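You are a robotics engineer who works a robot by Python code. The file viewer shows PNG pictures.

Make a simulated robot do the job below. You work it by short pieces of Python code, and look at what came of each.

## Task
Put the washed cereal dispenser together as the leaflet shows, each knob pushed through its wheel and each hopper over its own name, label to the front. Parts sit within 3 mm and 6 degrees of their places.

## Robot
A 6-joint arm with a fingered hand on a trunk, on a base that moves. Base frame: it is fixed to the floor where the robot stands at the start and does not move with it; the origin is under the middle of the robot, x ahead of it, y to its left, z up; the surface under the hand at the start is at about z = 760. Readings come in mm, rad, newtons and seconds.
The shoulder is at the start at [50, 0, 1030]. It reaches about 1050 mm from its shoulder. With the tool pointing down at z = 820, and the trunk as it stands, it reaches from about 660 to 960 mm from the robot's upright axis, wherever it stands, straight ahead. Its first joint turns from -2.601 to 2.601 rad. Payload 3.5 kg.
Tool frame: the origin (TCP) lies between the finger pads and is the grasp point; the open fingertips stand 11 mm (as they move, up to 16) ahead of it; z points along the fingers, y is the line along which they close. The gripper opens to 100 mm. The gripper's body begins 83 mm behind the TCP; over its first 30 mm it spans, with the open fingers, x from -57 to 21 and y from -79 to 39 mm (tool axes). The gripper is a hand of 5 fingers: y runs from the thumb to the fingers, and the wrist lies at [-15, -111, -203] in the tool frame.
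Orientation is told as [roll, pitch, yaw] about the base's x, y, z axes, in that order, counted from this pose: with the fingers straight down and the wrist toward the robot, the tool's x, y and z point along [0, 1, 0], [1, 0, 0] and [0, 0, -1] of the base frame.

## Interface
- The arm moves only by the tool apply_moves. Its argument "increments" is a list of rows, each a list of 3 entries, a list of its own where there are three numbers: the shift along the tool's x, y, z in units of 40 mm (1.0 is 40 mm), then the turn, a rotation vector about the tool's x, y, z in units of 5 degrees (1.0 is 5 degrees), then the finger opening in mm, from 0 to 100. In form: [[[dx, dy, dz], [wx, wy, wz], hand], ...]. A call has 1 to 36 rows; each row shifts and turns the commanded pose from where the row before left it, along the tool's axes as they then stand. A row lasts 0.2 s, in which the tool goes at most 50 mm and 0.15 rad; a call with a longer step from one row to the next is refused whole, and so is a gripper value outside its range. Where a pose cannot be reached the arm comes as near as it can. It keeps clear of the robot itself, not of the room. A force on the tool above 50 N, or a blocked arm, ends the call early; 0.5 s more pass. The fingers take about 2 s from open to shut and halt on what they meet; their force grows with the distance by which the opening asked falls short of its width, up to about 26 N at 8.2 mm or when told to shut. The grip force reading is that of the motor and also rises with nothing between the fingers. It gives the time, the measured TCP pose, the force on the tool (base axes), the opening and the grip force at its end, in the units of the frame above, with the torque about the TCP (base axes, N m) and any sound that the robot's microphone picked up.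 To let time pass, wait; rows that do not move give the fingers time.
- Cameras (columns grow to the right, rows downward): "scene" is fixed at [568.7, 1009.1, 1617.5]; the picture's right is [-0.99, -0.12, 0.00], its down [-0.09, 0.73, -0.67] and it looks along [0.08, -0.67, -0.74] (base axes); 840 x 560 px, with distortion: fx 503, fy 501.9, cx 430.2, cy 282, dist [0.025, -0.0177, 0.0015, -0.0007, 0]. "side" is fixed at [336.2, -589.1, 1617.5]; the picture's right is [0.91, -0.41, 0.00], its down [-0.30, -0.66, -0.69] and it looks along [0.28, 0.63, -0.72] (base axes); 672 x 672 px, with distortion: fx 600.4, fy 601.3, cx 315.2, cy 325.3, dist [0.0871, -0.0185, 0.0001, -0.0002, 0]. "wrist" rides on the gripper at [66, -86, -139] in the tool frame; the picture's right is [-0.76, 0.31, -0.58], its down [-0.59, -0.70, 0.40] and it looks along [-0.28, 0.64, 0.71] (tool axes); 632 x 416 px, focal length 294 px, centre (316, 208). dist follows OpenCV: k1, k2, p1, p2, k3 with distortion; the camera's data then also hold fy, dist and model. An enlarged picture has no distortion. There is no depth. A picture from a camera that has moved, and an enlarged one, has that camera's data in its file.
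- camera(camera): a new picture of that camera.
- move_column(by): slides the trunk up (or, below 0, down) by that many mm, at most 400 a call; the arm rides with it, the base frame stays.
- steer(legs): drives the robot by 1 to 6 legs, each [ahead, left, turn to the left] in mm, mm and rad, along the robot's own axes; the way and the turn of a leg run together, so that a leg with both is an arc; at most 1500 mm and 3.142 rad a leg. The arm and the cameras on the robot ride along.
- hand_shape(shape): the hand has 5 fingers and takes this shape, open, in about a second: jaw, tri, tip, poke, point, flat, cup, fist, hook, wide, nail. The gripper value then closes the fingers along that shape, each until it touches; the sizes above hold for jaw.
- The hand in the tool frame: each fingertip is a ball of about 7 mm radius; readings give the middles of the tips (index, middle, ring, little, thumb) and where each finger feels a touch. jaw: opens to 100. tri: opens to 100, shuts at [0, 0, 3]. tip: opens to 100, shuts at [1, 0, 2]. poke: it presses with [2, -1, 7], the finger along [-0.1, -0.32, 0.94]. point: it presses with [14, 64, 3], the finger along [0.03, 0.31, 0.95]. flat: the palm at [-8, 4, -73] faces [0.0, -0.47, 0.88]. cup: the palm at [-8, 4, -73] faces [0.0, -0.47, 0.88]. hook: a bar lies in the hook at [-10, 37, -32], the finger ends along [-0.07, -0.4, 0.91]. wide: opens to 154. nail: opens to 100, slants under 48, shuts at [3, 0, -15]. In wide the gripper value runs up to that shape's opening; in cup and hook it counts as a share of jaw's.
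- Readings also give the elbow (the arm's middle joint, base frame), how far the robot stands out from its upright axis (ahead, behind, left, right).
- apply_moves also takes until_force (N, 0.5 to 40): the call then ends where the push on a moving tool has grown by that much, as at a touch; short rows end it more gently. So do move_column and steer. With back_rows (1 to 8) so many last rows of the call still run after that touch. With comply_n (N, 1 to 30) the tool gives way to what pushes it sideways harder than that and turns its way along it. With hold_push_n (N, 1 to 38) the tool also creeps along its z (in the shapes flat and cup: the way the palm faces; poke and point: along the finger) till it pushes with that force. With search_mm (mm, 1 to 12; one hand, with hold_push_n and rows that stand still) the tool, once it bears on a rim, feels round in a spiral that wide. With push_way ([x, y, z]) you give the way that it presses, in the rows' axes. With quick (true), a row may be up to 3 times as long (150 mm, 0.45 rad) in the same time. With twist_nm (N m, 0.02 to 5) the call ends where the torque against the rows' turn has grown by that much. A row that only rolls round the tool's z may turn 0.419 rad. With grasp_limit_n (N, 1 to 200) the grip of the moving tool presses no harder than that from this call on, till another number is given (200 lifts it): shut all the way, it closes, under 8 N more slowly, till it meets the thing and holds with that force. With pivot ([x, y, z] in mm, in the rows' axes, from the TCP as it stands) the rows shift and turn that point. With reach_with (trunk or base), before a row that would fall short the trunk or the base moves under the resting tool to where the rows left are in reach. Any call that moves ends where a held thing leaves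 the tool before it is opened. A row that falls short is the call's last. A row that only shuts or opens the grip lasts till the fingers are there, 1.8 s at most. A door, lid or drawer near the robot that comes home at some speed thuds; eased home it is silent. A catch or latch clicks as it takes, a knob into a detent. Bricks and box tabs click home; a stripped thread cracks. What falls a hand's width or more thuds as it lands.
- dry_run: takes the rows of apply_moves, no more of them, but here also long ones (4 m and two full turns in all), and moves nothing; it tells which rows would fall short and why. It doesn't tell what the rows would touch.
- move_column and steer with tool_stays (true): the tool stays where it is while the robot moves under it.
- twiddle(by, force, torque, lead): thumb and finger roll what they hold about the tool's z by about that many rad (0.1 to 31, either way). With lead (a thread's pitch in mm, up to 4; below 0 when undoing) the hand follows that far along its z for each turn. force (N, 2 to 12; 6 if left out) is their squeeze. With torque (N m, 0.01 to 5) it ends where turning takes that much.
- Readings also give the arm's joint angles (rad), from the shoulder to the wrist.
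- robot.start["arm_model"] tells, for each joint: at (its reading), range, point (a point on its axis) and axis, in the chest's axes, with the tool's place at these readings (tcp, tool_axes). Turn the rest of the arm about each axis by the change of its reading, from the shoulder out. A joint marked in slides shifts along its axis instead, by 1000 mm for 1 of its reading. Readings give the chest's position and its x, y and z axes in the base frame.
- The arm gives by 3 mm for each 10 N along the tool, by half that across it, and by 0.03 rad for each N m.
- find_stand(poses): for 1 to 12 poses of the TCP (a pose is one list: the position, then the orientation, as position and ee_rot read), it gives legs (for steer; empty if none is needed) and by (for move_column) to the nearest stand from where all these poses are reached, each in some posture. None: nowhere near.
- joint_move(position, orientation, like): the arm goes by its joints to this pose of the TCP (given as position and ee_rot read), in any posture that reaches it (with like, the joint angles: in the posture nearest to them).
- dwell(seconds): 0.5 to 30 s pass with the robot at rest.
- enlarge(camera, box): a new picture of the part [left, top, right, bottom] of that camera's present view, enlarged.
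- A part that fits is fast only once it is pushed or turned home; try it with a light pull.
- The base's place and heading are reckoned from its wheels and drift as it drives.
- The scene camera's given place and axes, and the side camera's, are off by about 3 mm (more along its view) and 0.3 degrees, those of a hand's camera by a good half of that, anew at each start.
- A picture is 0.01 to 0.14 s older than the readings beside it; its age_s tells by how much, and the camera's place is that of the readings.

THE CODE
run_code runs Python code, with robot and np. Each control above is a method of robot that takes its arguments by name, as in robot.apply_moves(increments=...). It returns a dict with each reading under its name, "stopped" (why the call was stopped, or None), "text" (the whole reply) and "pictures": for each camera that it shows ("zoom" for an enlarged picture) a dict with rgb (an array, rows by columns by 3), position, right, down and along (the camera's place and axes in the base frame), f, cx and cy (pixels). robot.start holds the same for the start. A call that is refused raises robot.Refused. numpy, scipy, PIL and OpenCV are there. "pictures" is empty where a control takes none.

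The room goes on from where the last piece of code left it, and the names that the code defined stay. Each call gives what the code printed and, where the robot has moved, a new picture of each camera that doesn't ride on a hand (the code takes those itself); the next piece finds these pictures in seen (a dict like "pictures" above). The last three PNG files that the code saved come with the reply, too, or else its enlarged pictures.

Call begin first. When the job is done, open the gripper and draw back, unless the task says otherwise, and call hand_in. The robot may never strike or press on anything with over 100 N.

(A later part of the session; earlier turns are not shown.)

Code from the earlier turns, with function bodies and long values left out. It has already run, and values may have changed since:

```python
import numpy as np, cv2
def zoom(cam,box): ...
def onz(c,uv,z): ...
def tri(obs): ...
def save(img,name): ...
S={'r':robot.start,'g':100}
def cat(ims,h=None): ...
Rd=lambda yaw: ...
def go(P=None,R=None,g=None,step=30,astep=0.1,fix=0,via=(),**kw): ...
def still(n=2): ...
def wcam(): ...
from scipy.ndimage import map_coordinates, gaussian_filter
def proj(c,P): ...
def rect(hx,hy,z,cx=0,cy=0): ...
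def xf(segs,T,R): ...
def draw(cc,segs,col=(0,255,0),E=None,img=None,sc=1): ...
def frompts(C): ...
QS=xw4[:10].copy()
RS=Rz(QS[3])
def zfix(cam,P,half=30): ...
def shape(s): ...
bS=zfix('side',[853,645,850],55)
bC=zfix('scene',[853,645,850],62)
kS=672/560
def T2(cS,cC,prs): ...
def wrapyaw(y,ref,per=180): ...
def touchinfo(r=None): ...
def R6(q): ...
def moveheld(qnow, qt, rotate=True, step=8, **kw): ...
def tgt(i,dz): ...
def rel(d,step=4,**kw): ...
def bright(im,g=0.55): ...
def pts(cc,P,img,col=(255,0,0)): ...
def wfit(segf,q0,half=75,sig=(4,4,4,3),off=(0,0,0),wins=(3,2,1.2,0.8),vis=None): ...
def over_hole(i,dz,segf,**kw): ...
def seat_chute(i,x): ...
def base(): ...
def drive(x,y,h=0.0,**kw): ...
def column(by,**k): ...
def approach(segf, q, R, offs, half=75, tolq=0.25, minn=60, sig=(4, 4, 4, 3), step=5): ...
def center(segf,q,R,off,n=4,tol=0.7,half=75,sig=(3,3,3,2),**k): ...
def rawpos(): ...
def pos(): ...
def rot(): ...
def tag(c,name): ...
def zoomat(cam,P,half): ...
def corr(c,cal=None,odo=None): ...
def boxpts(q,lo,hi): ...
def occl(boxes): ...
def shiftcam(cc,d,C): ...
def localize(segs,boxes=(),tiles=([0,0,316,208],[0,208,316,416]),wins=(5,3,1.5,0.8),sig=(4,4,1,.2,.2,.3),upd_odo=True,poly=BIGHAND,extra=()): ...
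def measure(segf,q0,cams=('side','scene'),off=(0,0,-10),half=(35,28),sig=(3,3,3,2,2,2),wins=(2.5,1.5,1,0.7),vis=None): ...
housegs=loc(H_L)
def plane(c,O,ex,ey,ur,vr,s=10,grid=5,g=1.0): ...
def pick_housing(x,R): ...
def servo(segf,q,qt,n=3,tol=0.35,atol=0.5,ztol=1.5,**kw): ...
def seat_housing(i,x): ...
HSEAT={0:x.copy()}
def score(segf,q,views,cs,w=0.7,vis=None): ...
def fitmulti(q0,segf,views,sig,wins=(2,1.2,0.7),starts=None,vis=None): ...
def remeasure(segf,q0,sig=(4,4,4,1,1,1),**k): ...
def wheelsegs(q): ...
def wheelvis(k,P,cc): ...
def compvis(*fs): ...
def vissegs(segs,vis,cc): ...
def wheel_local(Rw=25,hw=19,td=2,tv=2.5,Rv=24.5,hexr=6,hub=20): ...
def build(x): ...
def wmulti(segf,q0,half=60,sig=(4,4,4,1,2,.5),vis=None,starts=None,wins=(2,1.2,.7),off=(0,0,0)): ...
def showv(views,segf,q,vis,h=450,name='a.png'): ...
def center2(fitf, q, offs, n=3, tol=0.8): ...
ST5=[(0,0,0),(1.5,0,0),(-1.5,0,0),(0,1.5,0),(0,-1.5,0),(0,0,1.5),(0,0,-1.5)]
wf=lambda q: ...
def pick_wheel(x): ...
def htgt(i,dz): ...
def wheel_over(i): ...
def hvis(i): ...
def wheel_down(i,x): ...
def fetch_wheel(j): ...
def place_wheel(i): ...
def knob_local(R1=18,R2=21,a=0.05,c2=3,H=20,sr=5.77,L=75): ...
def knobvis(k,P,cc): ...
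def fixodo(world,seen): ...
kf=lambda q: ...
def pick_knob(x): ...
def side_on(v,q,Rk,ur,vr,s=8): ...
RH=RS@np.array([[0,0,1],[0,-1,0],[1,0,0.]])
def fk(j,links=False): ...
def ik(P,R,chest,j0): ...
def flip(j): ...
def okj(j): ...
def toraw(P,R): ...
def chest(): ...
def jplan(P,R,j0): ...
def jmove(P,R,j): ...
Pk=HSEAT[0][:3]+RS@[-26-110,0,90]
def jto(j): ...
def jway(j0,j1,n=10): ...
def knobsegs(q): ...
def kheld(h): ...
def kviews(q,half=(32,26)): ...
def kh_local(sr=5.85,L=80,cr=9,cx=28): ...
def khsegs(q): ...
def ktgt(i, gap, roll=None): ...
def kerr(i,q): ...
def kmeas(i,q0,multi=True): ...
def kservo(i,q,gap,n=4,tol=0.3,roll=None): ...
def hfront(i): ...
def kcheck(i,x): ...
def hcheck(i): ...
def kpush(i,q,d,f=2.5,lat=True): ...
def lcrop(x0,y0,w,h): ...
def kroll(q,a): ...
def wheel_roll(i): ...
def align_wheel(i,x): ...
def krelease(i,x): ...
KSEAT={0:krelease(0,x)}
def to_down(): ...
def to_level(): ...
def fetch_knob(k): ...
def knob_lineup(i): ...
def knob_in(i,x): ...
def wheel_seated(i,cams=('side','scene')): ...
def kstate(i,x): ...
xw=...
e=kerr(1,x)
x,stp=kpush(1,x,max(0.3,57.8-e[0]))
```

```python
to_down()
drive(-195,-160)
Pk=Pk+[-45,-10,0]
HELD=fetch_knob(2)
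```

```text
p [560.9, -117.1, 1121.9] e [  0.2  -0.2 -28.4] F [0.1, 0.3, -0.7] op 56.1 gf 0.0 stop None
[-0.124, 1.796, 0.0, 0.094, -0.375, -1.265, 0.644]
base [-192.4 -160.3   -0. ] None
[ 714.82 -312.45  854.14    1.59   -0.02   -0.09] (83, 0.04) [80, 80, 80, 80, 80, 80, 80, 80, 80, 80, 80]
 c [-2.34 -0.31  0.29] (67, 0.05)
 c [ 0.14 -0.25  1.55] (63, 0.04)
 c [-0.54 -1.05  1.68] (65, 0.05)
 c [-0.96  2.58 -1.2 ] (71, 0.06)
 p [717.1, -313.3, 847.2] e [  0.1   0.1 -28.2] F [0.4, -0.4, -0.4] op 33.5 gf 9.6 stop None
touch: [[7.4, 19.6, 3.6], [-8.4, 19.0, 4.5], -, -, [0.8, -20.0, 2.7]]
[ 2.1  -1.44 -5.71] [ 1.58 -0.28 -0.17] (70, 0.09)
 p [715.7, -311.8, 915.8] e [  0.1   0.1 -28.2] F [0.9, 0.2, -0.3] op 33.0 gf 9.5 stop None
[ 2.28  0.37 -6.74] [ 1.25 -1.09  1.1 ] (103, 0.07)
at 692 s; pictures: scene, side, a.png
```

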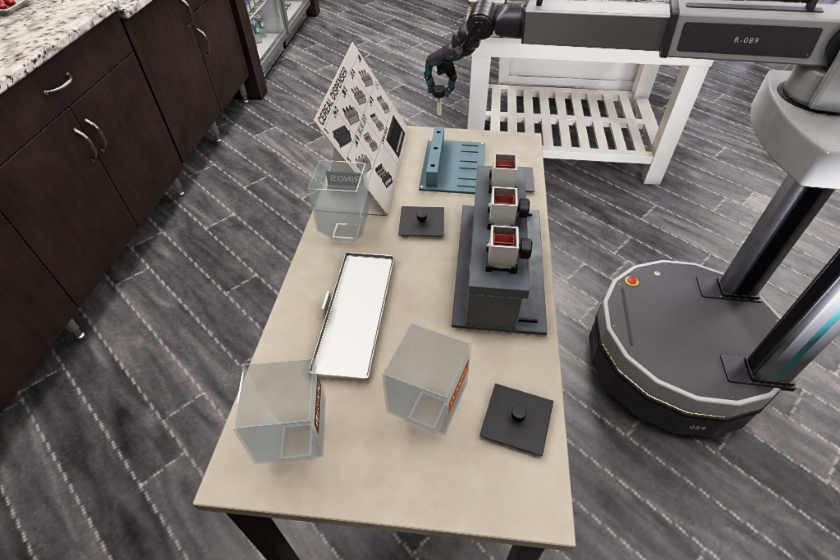

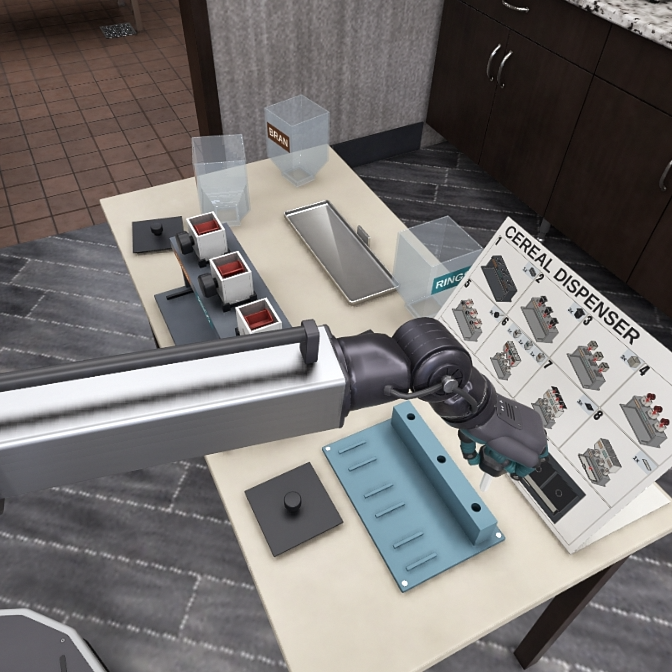

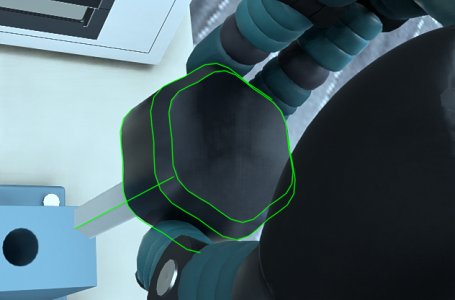

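```python
assert S['r']['opening']>25 and S['r']['gripper_force']>5
to_level()
x=knob_lineup(2)
```

```text
p [341.2, 267.1, 1054.0] e [ 90.    0.1 -89. ] F [-0.2, -0.1, 0.1] op 33.5 gf 14.0 stop None
[-1.084, 1.318, 0.0, 0.143, 1.609, 1.707, 0.258] touch: [[8.5, 19.4, 3.5], [-8.4, 18.6, 2.8], -, -, [0.6, -20.0, 2.9]]
housing [-0.5  -0.53 66.03  0.02 -0.02  0.05] [(136, 0.05), (136, 0.08)]
[-27.62   1.71  -0.59   0.75   0.7    2.2 ] [151, 147, 140, 125, 121, 111, 108, 104, 103, 97, 74]
 tip [-6.01 -1.95 -0.08 -0.46  2.27 -0.22] [164, 158, 158]
 tip [-4.82  0.09 -0.72 -0.03  2.31  0.08] [165, 164, 163]
 tip [-4.73  0.3   0.2   0.1   2.62  0.08] [157, 157, 157]
cam shift [-1.01  0.18 -2.34  0.01 -0.02 -0.04] 3 views [-4.71  0.23  0.33  0.09  3.07 -0.07] [232, 231, 229]
at 711 s; pictures: scene, side, a.png
```

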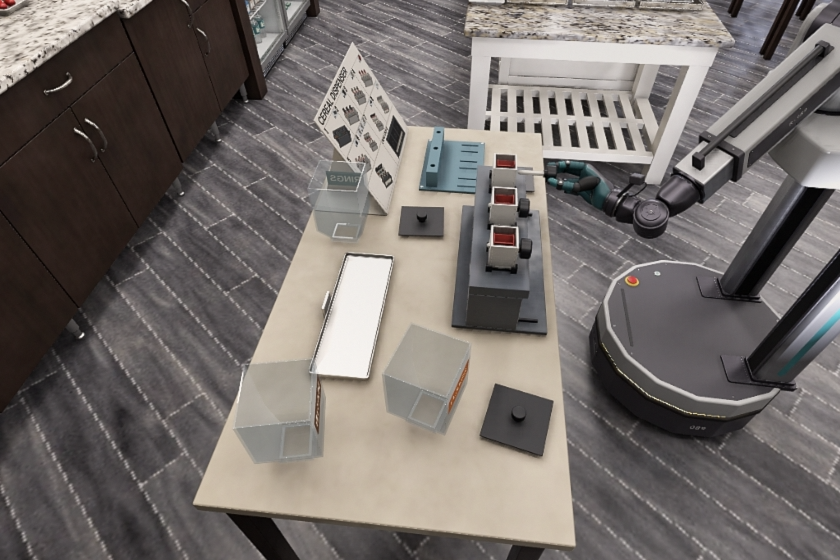

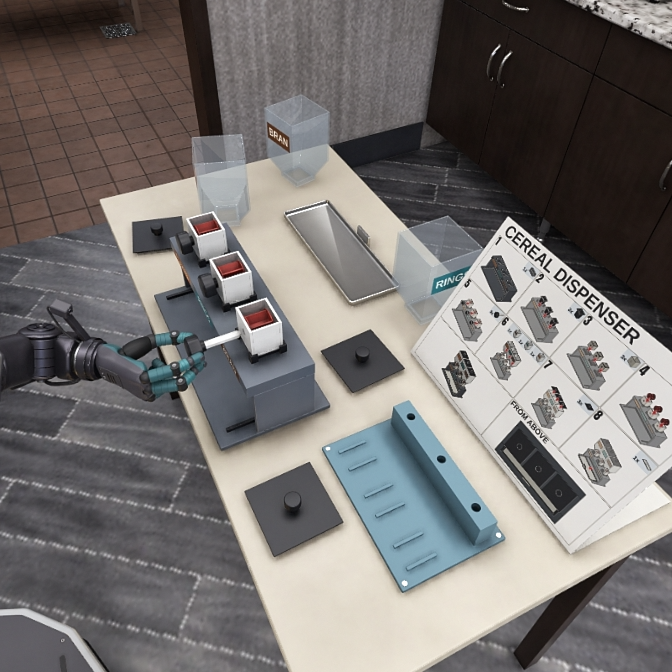

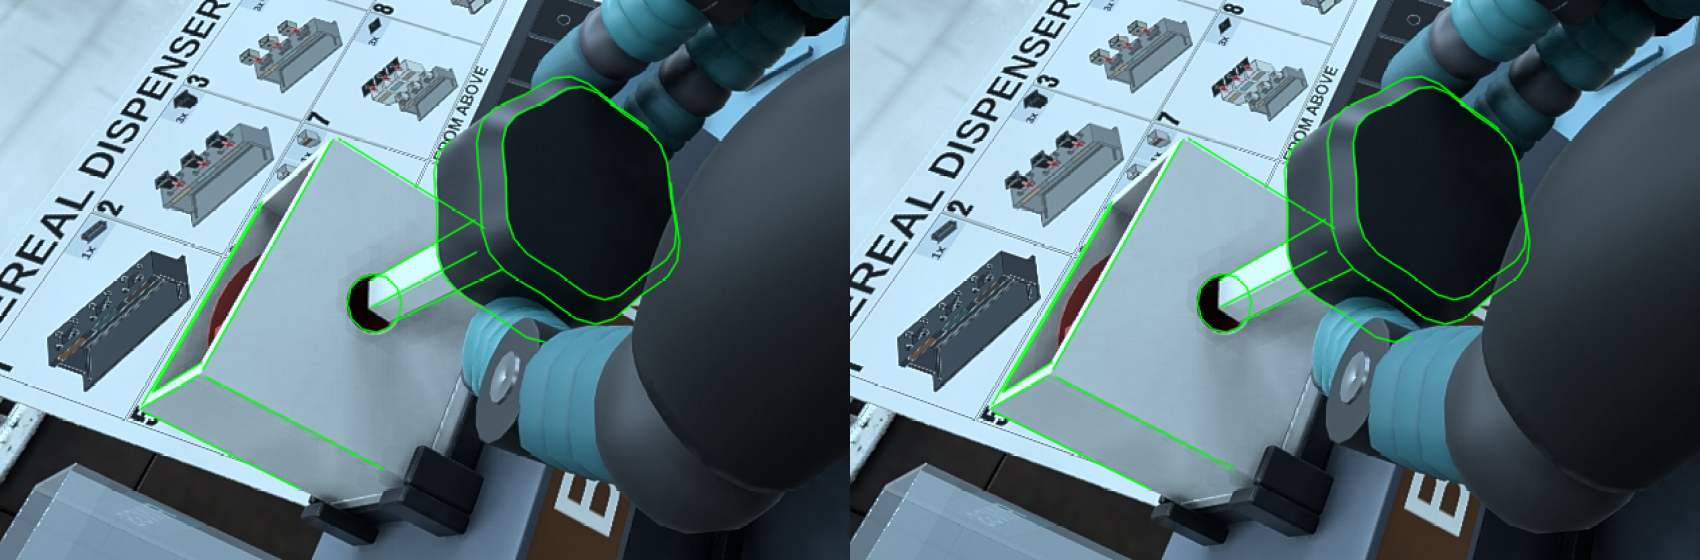

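```python
x=knob_in(2,x)
print(wheel_seated(2)-htgt(2,0))
```

```text
tip [ 2.62  1.32 -0.28  0.27  3.17 -0.11] 168 F [0.2, -0.4, -0.3] [-0.07, -0.04, -0.17] hous [ 0.01 -0.    0.01  0.02 -0.02  0.06]  []
tip [10.77  0.18  0.27  0.43  3.31  0.07] 151 F [-0.6, -0.8, -0.3] [0.14, 0.1, -0.75] hous [ 0.03  0.05 -0.   -0.03 -0.02  0.06]  []
tip [23.47 -0.18 -0.02  0.42  3.28 -0.1 ] 121 F [-0.6, 0.0, -0.4] [-0.28, -0.12, -0.29] hous [ 0.11  0.07  0.   -0.04 -0.03  0.06]  []
tip [34.87 -0.35  0.44  0.39  3.26 -0.43] 97 F [-0.9, -0.2, -0.2] [0.01, 0.42, -0.49] hous [ 0.13 -0.01 -0.01  0.   -0.02  0.05]  []
tip [43.78 -0.13  0.22  0.3   3.23 -0.76] 70 F [-0.3, 0.5, 0.2] [-0.36, 0.03, -0.6] hous [ 0.21 -0.   -0.01 -0.01 -0.03  0.04]  []
tip [50.    0.07  0.28 -0.01  3.23 -0.78] 63 F [-1.6, 0.4, -0.3] [-0.1, 0.01, -0.46] hous [ 0.26  0.1  -0.02  0.03 -0.03  0.05]  []
tip [56.59  0.88 -0.44  0.    3.21 -0.6 ] 53 F [-0.5, 0.4, 0.5] [0.29, -0.02, -0.63] hous [ 0.28  0.18 -0.01  0.   -0.03  0.04]  []
tip [56.89 -0.23 -0.5   0.08  3.25 -0.52] 54 F [0.3, 0.7, -0.1] [0.21, 0.1, -0.58] hous [ 0.31  0.02 -0.01  0.03 -0.01  0.04]  []
rolls [np.float64(7.5), np.float64(8.5)]
[  1.75  -0.05 -26.98  -0.     8.     0.04]
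at 729 s; pictures: scene, side, a.png
```

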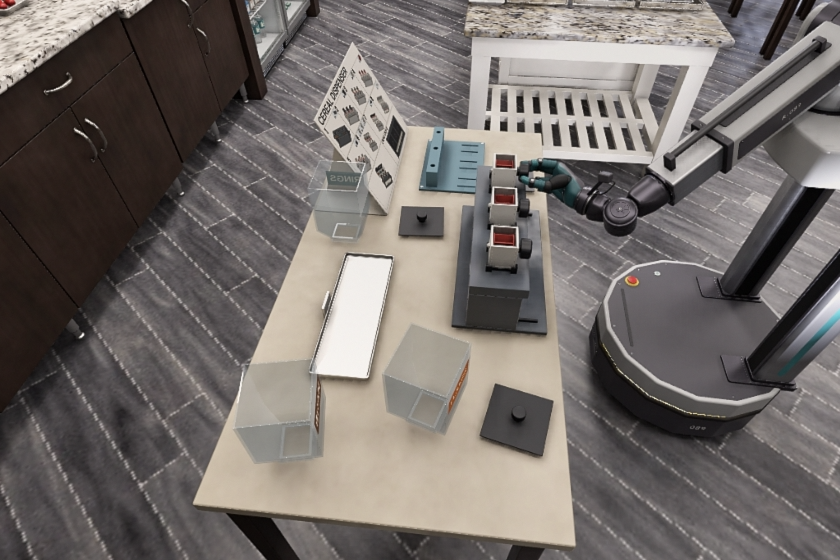

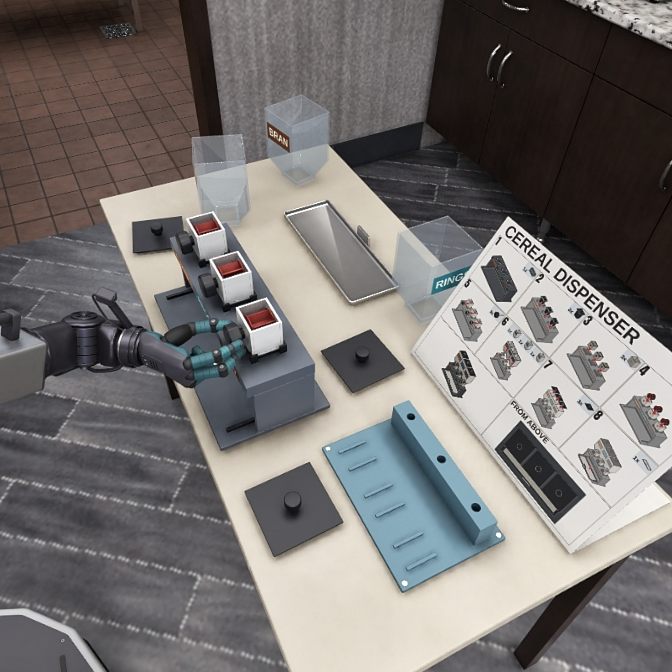

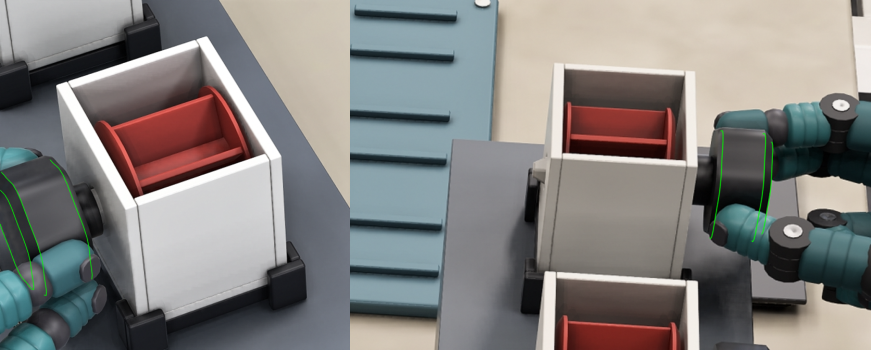

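```python
x=kroll(x,-x[4]);x=kmeas(2,x)
HSEAT[2]=HSEAT[2]+hcheck(2)*[1,1,0,1,0,0]
e=kerr(2,x);print(e)
x,stp=kpush(2,x,max(0.3,58.2-e[0]))
if kerr(2,x)[0]-hcheck(2)[0]<57.2: x,stp=kpush(2,x,0.8)
KSEAT[2]=krelease(2,x)
```

```text
[56.45 -1.53 -0.42 -0.14  0.02 -0.56]
tip [58.57 -1.07  0.03 -0.29  0.01 -0.54] 60 F [-0.5, 0.1, 0.1] [-0.6, 0.04, -0.12] hous [ 0.64  0.2  -0.    0.37 -0.03  0.05]  []
housing [ 0.58 -0.43 66.03  0.15 -0.03  0.04]
knob [57.63 -1.58 -0.04  0.2   0.07 -0.45] [59, 58, 58]
rolls [np.float64(7.5), np.float64(7.5)]
wheel [  1.37  -0.03 -27.     0.     7.5    0.04]
at 738 s; pictures: scene, side, a.png
```

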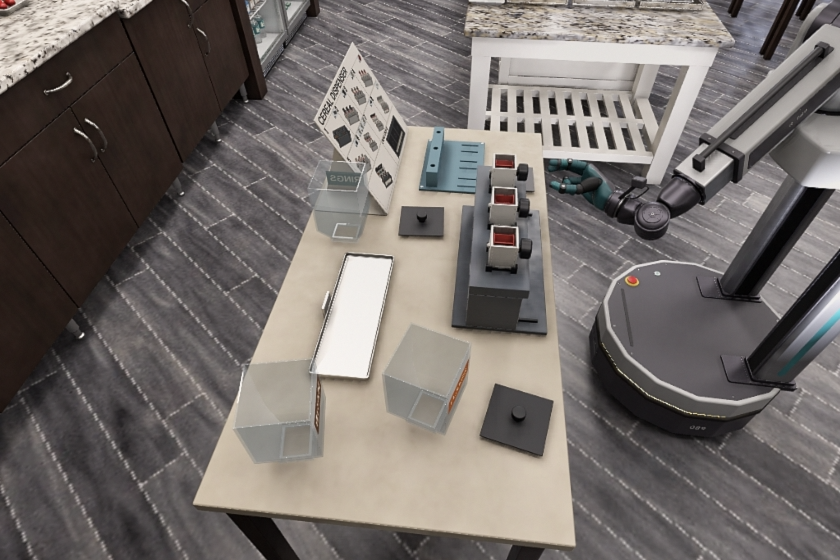

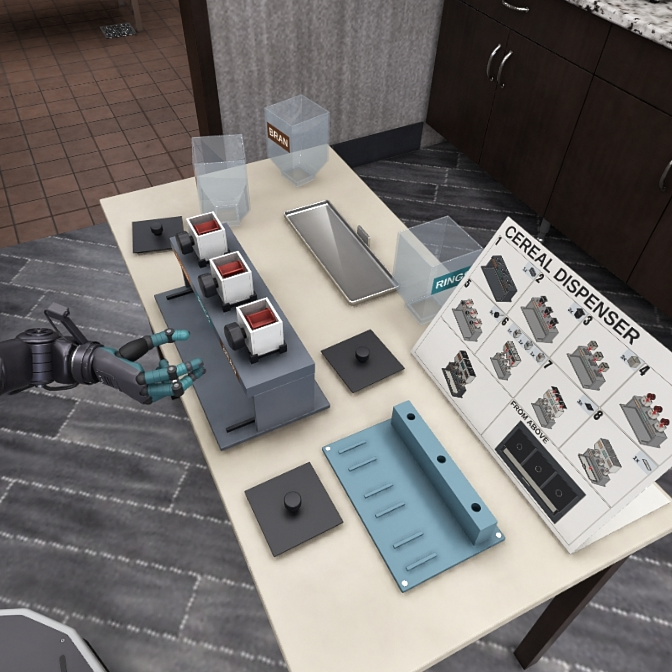

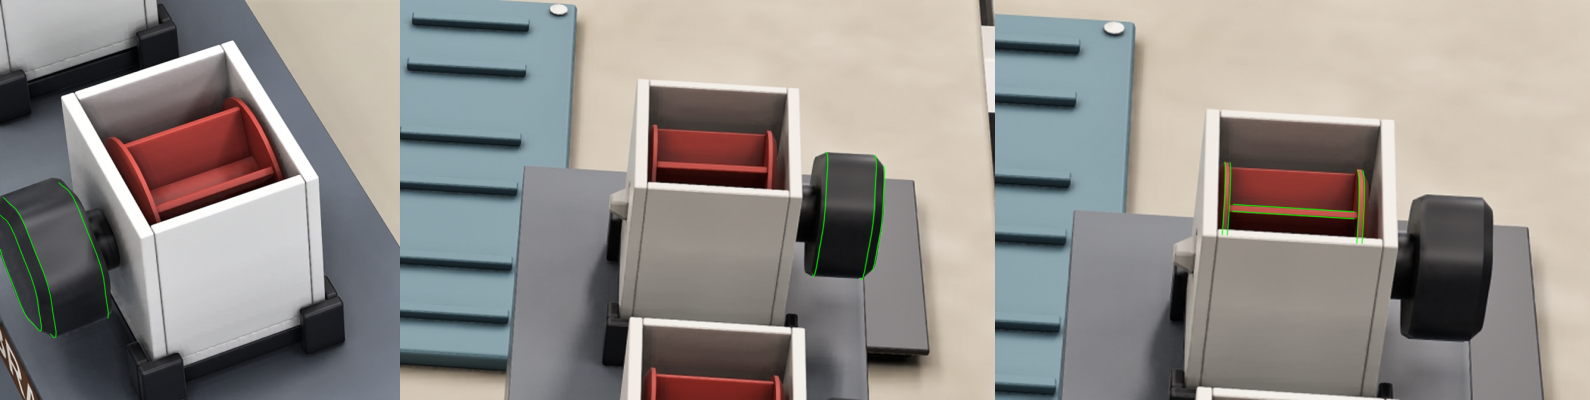

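```python
for i in range(3): print(i,wheel_seated(i)-htgt(i,0))
go([335,150,930],RH);go([330,250,800],RH,step=20);still()
bay1=[tag(zoom('wrist',b),'wrist') for b in ([100,120,420,330],[100,200,420,410])];f1=tag(wcam(),'wrist')
go([330,60,800],RH,step=20);still()
bay2=[tag(zoom('wrist',b),'wrist') for b in ([100,120,420,330],[100,200,420,410])];f2=tag(wcam(),'wrist')
go([335,150,930],RH,step=20)
save(bright(cat([f1['rgb'],f2['rgb']]),.6),'a.png')
```

```text
rolls [np.float64(0.0), np.float64(2.0)]
0 [  1.31   0.08 -26.97  -0.06   1.     0.03]
rolls [np.float64(-6.0), np.float64(-5.5)]
1 [  0.14  -0.01 -27.02  -0.06  -6.     0.  ]
rolls [np.float64(7.5), np.float64(7.5)]
2 [  1.37  -0.03 -27.     0.     7.5    0.04]
at 747 s; pictures: scene, side, a.png
```

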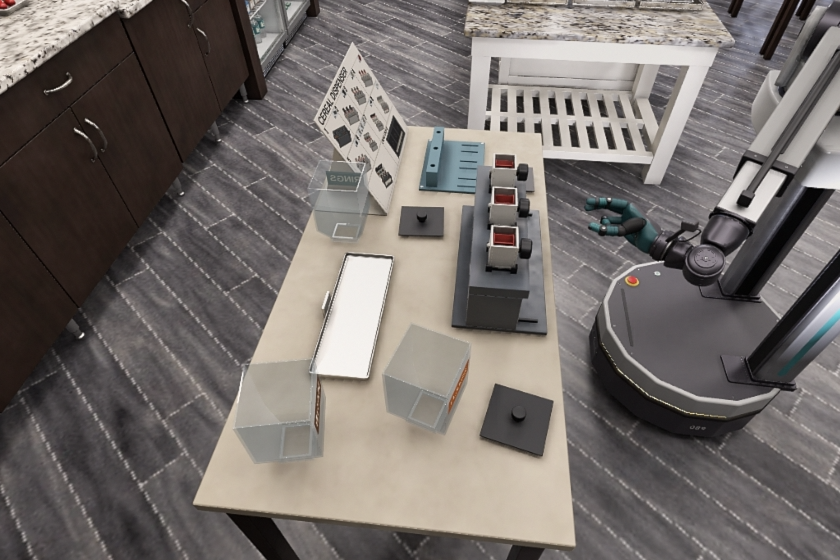

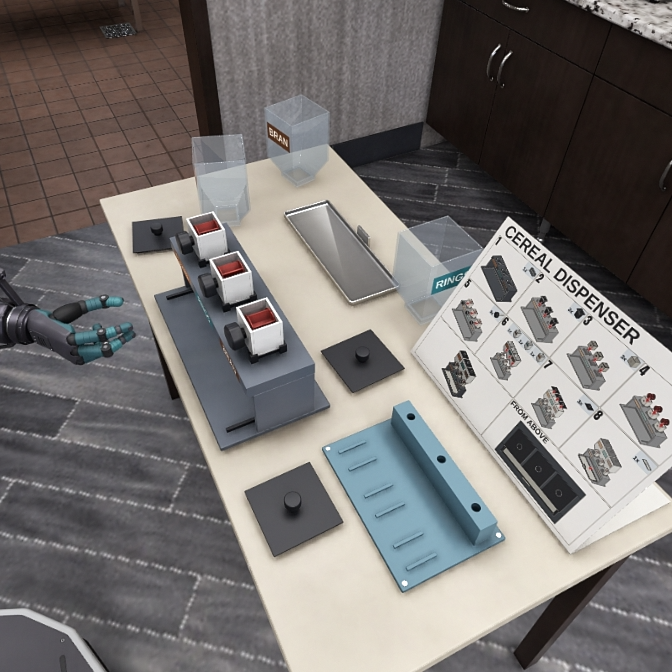

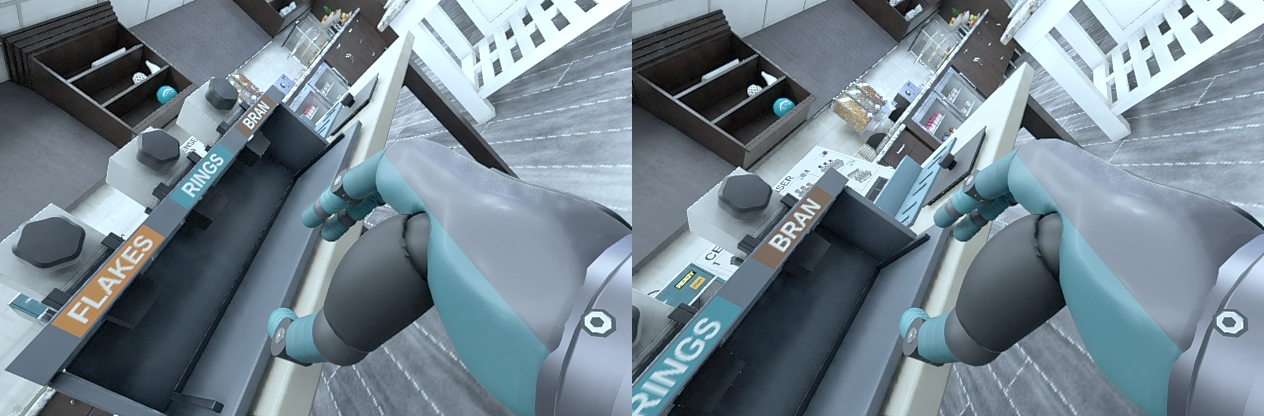

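```python
to_down()
r=shape('poke');print(r['fingertips'],r['opening'])
go(HSEAT[2][:3]+[0,0,70],Rd(QS[3]));go(HSEAT[2][:3]+[0,0,25],step=15,fix=1);still();print(S['r']['fingertips'])
hf=lambda q:wmulti(housegs,q,half=65,sig=(4,4,4,1,.3,.3))
x=hf(HSEAT[2]);print(x-HSEAT[2],S['sc']);fixodo(HSEAT[2],x)
V=[S['w'],zfix('side',pos(),40),zfix('scene',pos(),30)]
tipP=pos()+rot()@np.array(S['r']['fingertips'][0])
save(cat([draw(corr(V[0]),housegs(x))]+[pts(corr(v),[tipP],v['rgb']) for v in V[1:]],400),'a.png')
```

```text
p [517.8, -133.2, 1121.4] e [  0.7   0.2 -28.6] F [-0.2, 0.2, 0.6] op 56.6 gf 0.2 stop None
[-0.117, 1.794, 0.0, 0.096, -0.363, -1.26, 0.635]
[[2.3, 8.4, 2.4], [-8.9, -8.0, -25.2], [-23.5, -14.7, -32.9], [-37.0, -12.9, -39.4], [10.8, 1.7, -35.5]] 0.3
[[3.6, 1.9, 0.6], [-9.3, -11.1, -31.0], [-23.8, -15.9, -40.5], [-34.6, -16.2, -48.6], [6.7, -3.0, -38.0]]
[-0.57 -0.62  0.2   0.07  0.04 -0.03] [97, 94, 93, 78, 77, 75, 74, 61, 61, 60, 58]
at 763 s; pictures: scene, side, a.png
```

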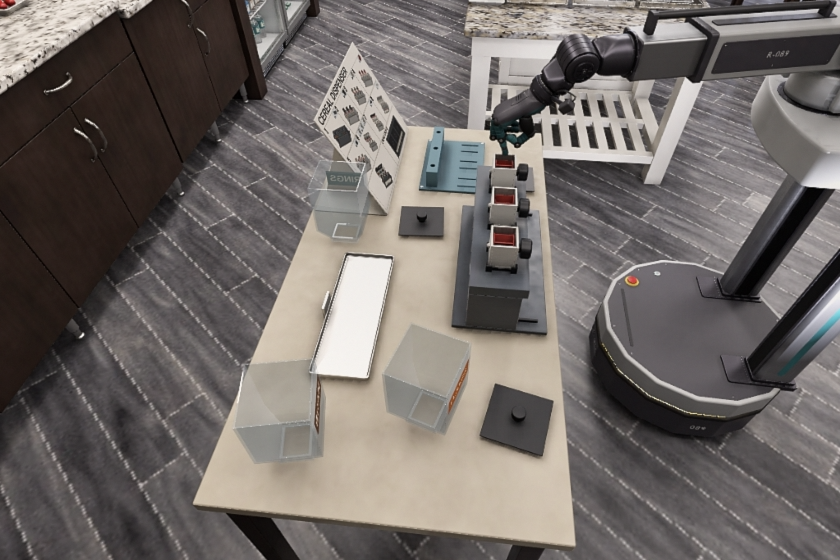

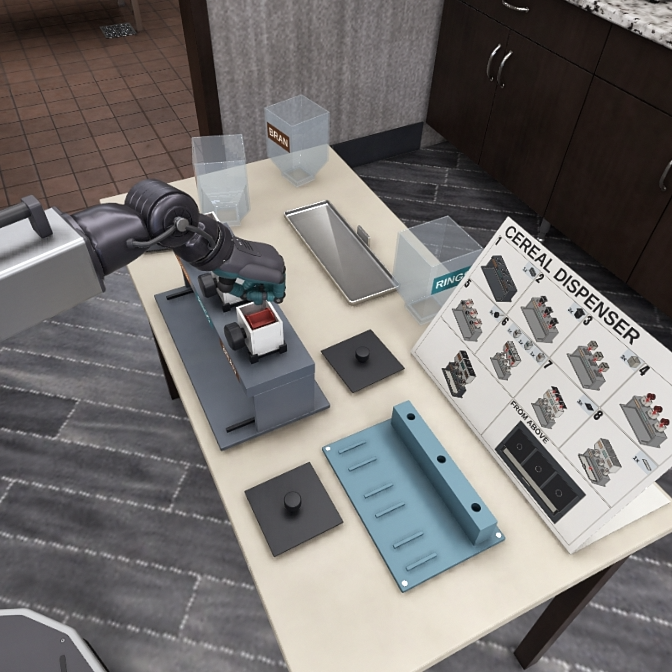

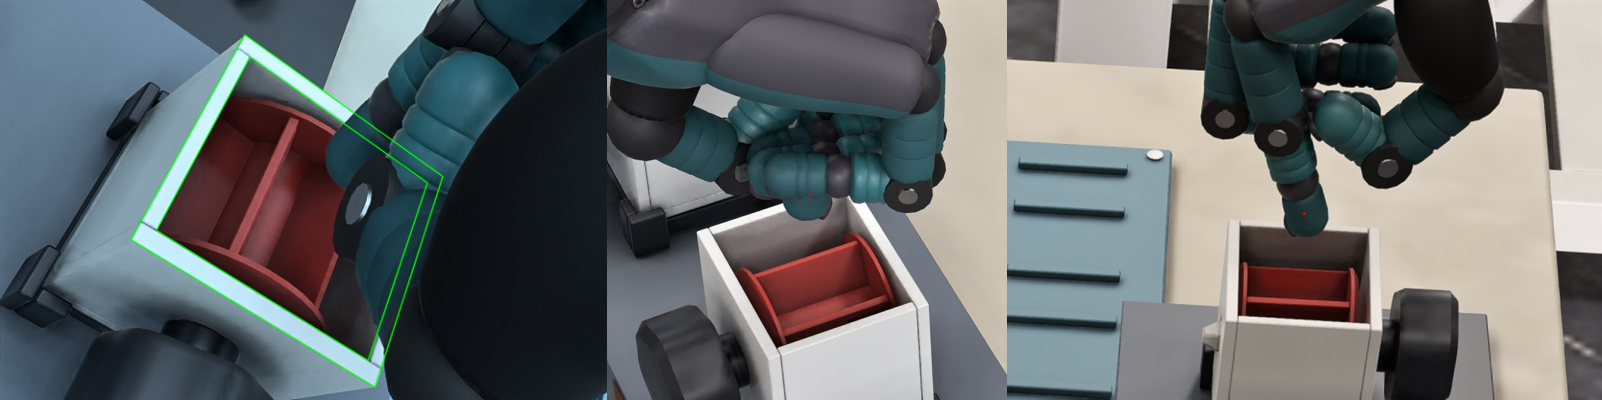

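```python
def wroll_wrist(i,multi=False):
    x=wmulti(housegs,HSEAT[i],half=55,sig=(3,3,3,.5,.5,.5),starts=ST5 if multi else ST5[:3]);v=S['w'];cc=corr(v)
    img=v['rgb'][...,0].astype(np.float32);ros=np.arange(-20,20,0.5);sc=[]
    for ro in ros:
        def f(da):
            a=np.radians(60+ro+da);P=xf([[t,23.88*np.cos(a),23.88*np.sin(a)-26.95] for t in np.linspace(-12,4,13)],x[:3],R6(x))
            return map_coordinates(img,proj(cc,P)[:,::-1].T,order=1).mean()
        sc.append(min(f(-1.5),f(0),f(1.5))-max(f(-4),f(4)))
    ball=R6(x).T@(pos()+rot()@np.array(S['r']['fingertips'][0])-x[:3])
    return ros[int(np.argmax(sc))],ball,x
def nudge(i,goal=0):
    ro,ball,x=wroll_wrist(i,True);print('start',ro,ball);fixodo(HSEAT[i],x)
    y0=-22.5*np.sin(np.radians(ro));sg=np.sign(ro-goal)
    rel(RS@(np.array([0,y0,8])-ball),step=5);still(1)
    _,ball,x=wroll_wrist(i);rel(RS@(np.array([0,y0,-4])-ball),step=1.5,until_force=2.5);still(1)
    for n in range(9):
        ro,ball,x=wroll_wrist(i);print(ro,ball,(x-HSEAT[i])[3:],S['r']['wrist_force'],[l for l in touchinfo() if l.startswith('touch')])
        if (ro-goal)*sg<1.3 or abs(ball[1])>7.5: break
        rel(RS@[0,sg*1.0,0.4*(-4-ball[2])],step=1,until_force=2.5);still(1)
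    rel(RS@[0,-sg*2,0],step=1);rel([0,0,12],step=3);rel([0,0,30],step=15)
    ro,ball,x=wroll_wrist(i,True);print('end',ro)
S['g']=100
nudge(2)
xw=wheel_seated(2);print(xw-htgt(2,0),hcheck(2));showv(S['V'],wheelsegs,xw,hvis(2),h=300)
```

```text
start 8.0 [ 3.01  4.19 26.35]
7.5 [-0.71 -3.49 -3.83] [ 0.1   0.01 -0.02] [0.4, -0.1, 0.8] []
8.0 [ 0.87 -2.61 -3.45] [ 0.04  0.   -0.03] [-0.3, -0.5, 0.0] []
8.0 [ 0.07 -1.38 -2.83] [ 0.08 -0.03  0.  ] [0.1, 0.8, -0.3] []
8.0 [-1.61 -0.83 -5.64] [ 0.09 -0.01 -0.05] [0.1, 0.5, -0.9] []
7.5 [-1.5  -1.65 -2.69] [ 0.04 -0.01  0.01] [0.8, 0.7, -0.3] []
8.0 [-1.72  2.54 -4.11] [ 0.05 -0.01 -0.05] [0.7, -0.6, -0.2] []
6.0 [-1.4   1.42 -3.63] [0.02 0.01 0.01] [0.6, 0.5, 0.8] []
0.5 [-2.04  4.36 -4.25] [ 0.1  -0.01  0.01] [-0.4, -1.0, -0.3] []
end 1.5
rolls [np.float64(-1.0), np.float64(0.5)]
[  1.     0.05 -26.85   0.04  -0.5    0.01] [-0.01  0.13  0.03 -0.05 -0.08  0.05]
at 776 s; pictures: scene, side, a.png
```

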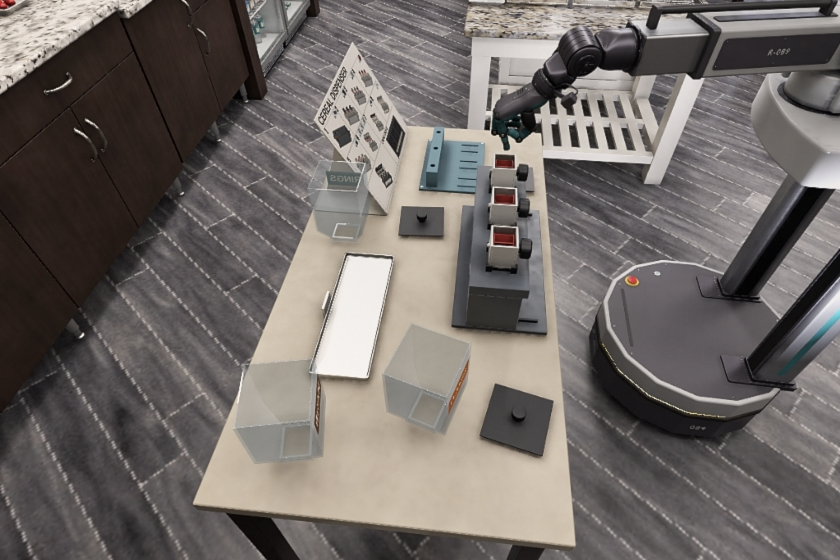

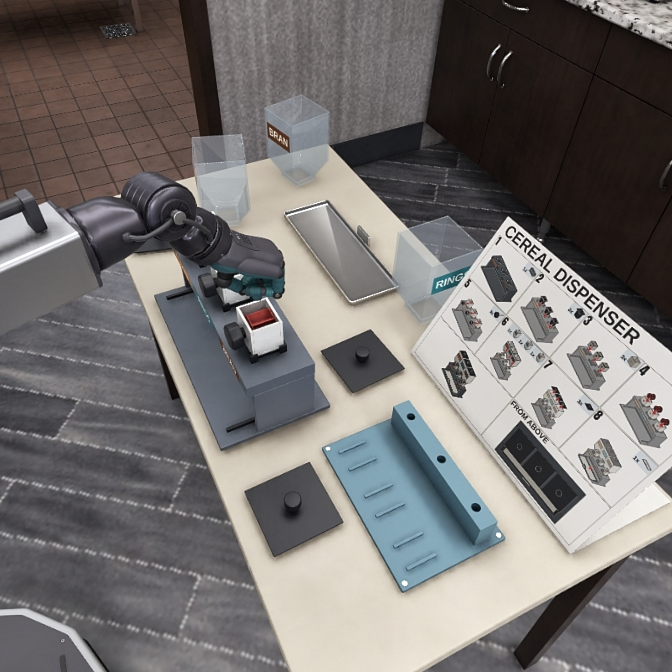

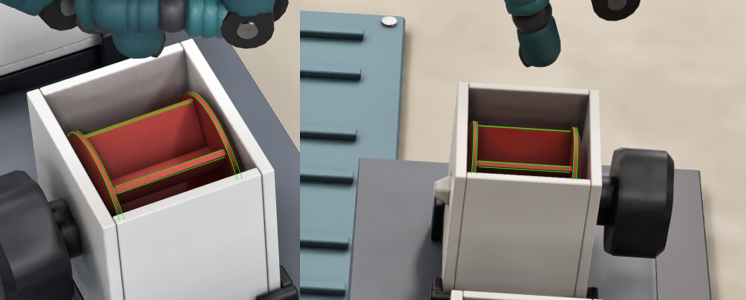

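```python
go(HSEAT[1][:3]+[0,0,55],Rd(QS[3]),via=[(pos()+[0,0,20],None)]);go(HSEAT[1][:3]+[0,0,25],step=15,fix=1);still()
nudge(1)
rel([0,0,40],step=20)
xw=wheel_seated(1);print(xw-htgt(1,0),hcheck(1));showv(S['V'],wheelsegs,xw,hvis(1),h=300)
```

```text
start -2.0 [ 3.71  1.8  24.19]
-5.0 [-0.06 -0.02 -3.71] [ 0.05 -0.01  0.02] [0.1, 0.0, 0.3] []
-5.0 [ 0.17  1.56 -4.75] [ 0.03 -0.    0.01] [-0.5, 0.1, 0.8] []
0.5 [-0.73 -1.48 -4.33] [ 0.06 -0.01 -0.  ] [-0.3, -0.2, -0.2] []
end 1.5
rolls [np.float64(-0.5), np.float64(1.0)]
[  0.1   -0.03 -26.98  -0.08   0.    -0.01] [-0.02 -0.14  0.01  0.02 -0.02  0.02]
at 790 s; pictures: scene, side, a.png
```

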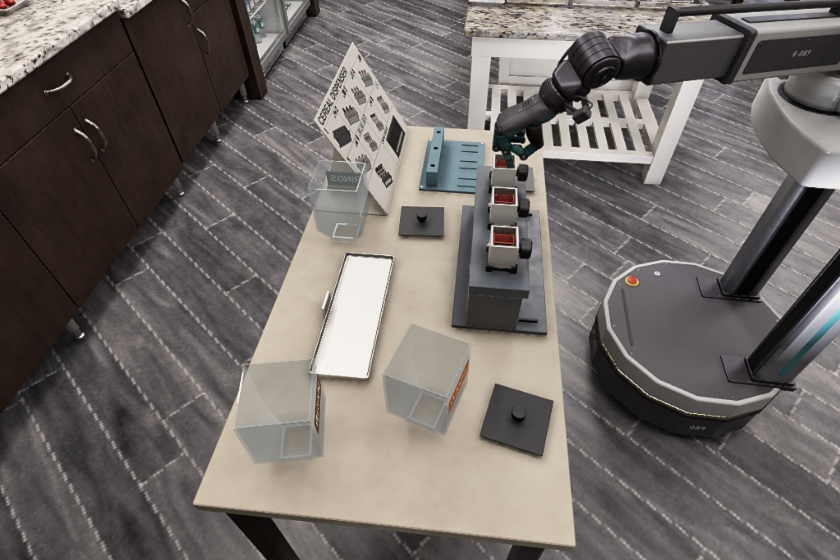

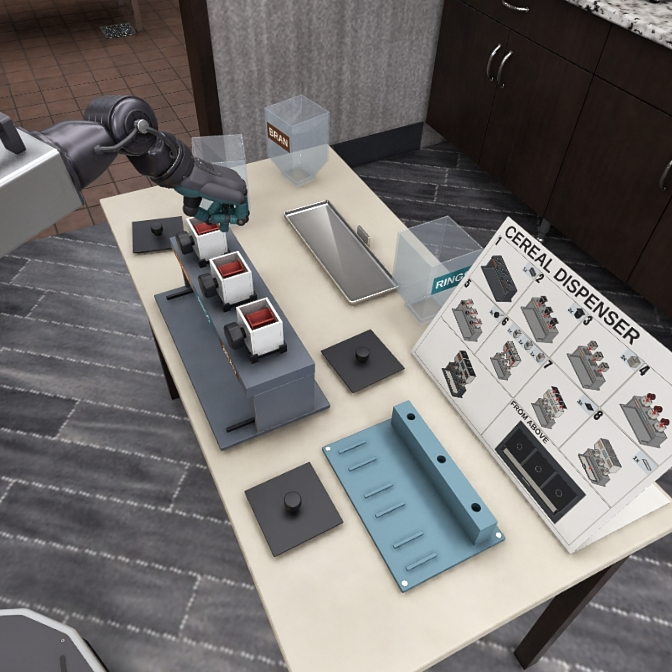

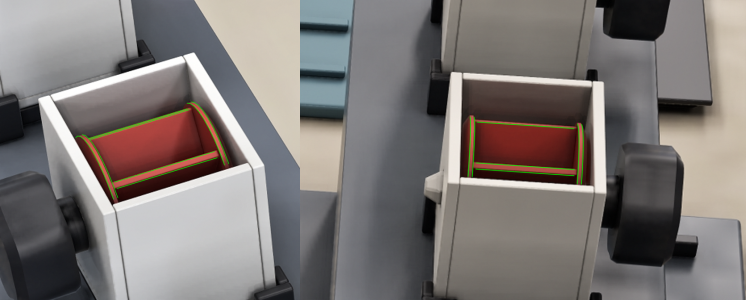

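```python
go([500,-40,1100],Rd(0))
rS=zfix('side',[900,85,860],62);rC=zfix('scene',[900,70,880],55)
cS=zfix('side',[850,647,770],20);cC=zfix('scene',[630,558,770],26)
save(cat([rS['rgb'],rC['rgb']],560),'a.png');save(cat([cS['rgb'],cC['rgb']],560),'b.png')
```

```text
at 792 s; pictures: scene, side, a.png, b.png
```

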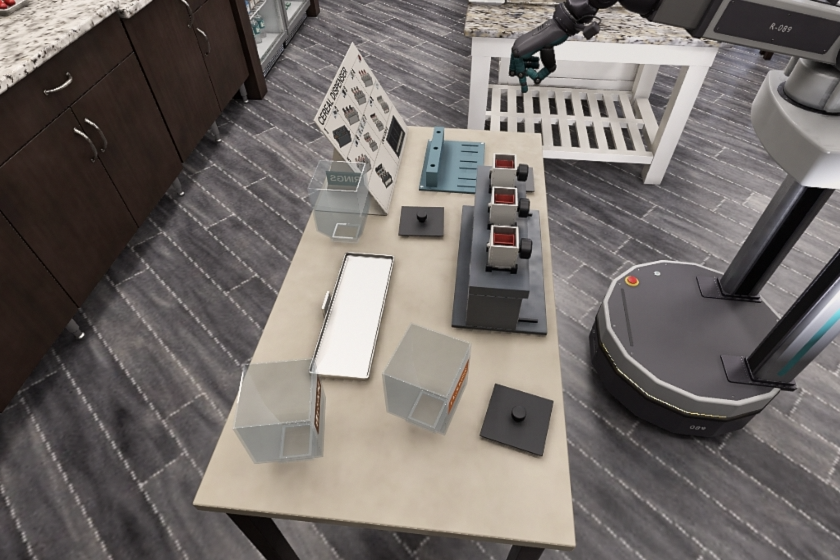

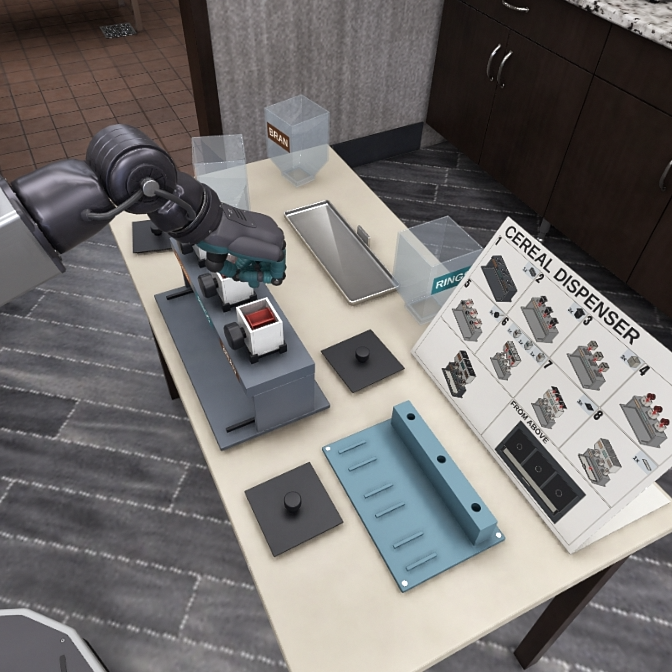

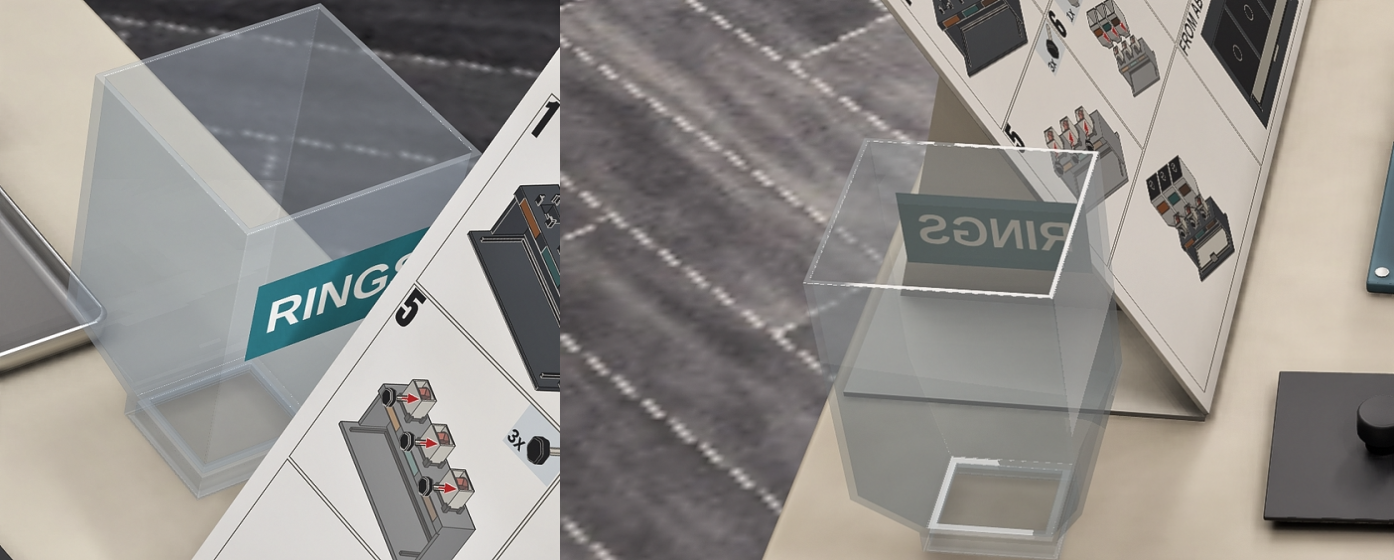

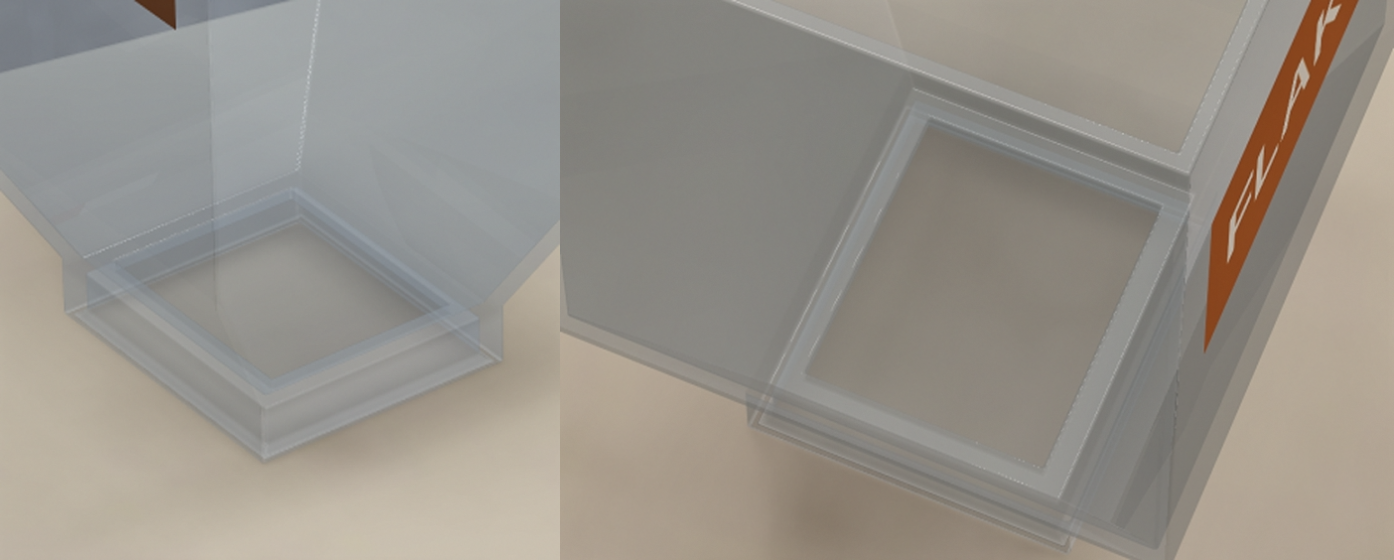

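```python
Rr=T2(rS,rC,[((96,76),(1054,298)),((320,4),(804,282)),((480,154),(865,139)),((246,233),(1100,152))]);print([r[1] for r in Rr]);qR=frompts(Rr)
print('leaflet',tri([(corr(tag(dict(seen['side']),'side')),(509,217)),(corr(tag(dict(seen['scene']),'scene')),(313,121))]),tri([(corr(tag(dict(seen['side']),'side')),(412,352)),(corr(tag(dict(seen['scene']),'scene')),(388,213))]))
print('label',T2(rS,rC,[((258,285),(1072,206)),((244,361),(1070,272))]))
print('collar',[onz(corr(cS),(u*kS,v*kS),758.3) for u,v in [(65,313),(265,462),(502,361)]])
def hop_local(hw=55,t=2.5,hb=125,hf=166,H=180,cx=29.7,cy=33.7,ly=40,l0=-30,l1=-65):
    s=rect(hw,hw,0)+rect(hw-t,hw-t,0)          #0-7
    sg=[(-1,-1),(1,-1),(1,1),(-1,1)]
    s+=[(np.array([a*hw,b*hw,-2]),np.array([a*hw,b*hw,-hb+2])) for a,b in sg]   #8-11
    s+=[(np.array([a*hw,b*hw,-hb]),np.array([a*cx,b*cy,-hf])) for a,b in sg]    #12-15
    s+=[(np.array([a*cx,b*cy,-hf]),np.array([a*cx,b*cy,-H])) for a,b in sg]     #16-19
    s+=rect(cx,cy,-H)    #20-23
    s+=rect(hw,hw,-hb)   #24-27
    p=[[-hw-.2,-ly,l0],[-hw-.2,ly,l0],[-hw-.2,ly,l1],[-hw-.2,-ly,l1]]
    s+=[(np.array(p[i]),np.array(p[(i+1)%4])) for i in range(4)]  #28-31
    return np.array(s,float)
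PQ={}
def hopsegs(q):
    PQ['q']=np.array(q[:6]);return xf(hop_local(*q[6:]) if len(q)>6 else PL,q[:3],R6(q))
def hopvis(k,P,cc):
    q=PQ['q'];R=R6(q);a=(P-q[:3])@R;d=(cc['position']-q[:3])@R-a;d/=np.linalg.norm(d,axis=1)[:,None]
    sg=[(-1,-1),(1,-1),(1,1),(-1,1)];nrm=[(0,-1),(1,0),(0,1),(-1,0)]
    T=np.ones(len(P),bool)
    if k<8: return T
    if k<12 or 16<=k<20:
        A,B=sg[k%4];return (A*d[:,0]>0)!=(B*d[:,1]>0)
    if k<16:
        A,B=sg[k%4];return (A*d[:,0]*.85-.52*d[:,2]>0)!=(B*d[:,1]*.88-.47*d[:,2]>0)
    n=nrm[k%4];f=n[0]*d[:,0]+n[1]*d[:,1]
    if k<24: return f>0.05
    if k<28: return (f>0)&(f*.86-.5*d[:,2]<0)
    return abs(d[:,0])>0.12
PD=[55,2.5,125,166,180,29.7,33.7,40,-30,-65]
HOP={'F':np.r_[630,557.9,938.2,-15.4,0,0],'B':np.r_[850,647.6,938.2,13.6,0,0],'R':np.r_[qR[:3],wrapyaw(qR[3],90,90),0,0]};print(HOP['R'])
PL=hop_local(*PD)
showv([bS,bC,rC],hopsegs,HOP['B'],hopvis,h=500)
zoomat('side',[0,0,0],30)
```

```text
[[0.1, 0.1], [0.1, 0.1], [0.1, 0.1], [0.3, 0.3]]
dims 108.22439775287128 109.44189323131712 [896.12  99.61 938.2 ] -88.02967747623141
leaflet (array([ 961.53,   19.04, 1020.73]), [0.8, 0.8]) (array([808.73,  10.56, 764.31]), [2.2, 2.2])
label [(array([857.13,  45.38, 907.22]), [1.9, 1.9]), (array([859.87,  45.21, 867.28]), [4.5, 4.5])]
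collar [array([813.24, 673.42, 758.3 ]), array([829.38, 608.2 , 758.3 ]), array([886.72, 621.66, 758.3 ])]
[896.12  99.61 938.2   91.97   0.     0.  ]
at 792 s; pictures: a.png
```

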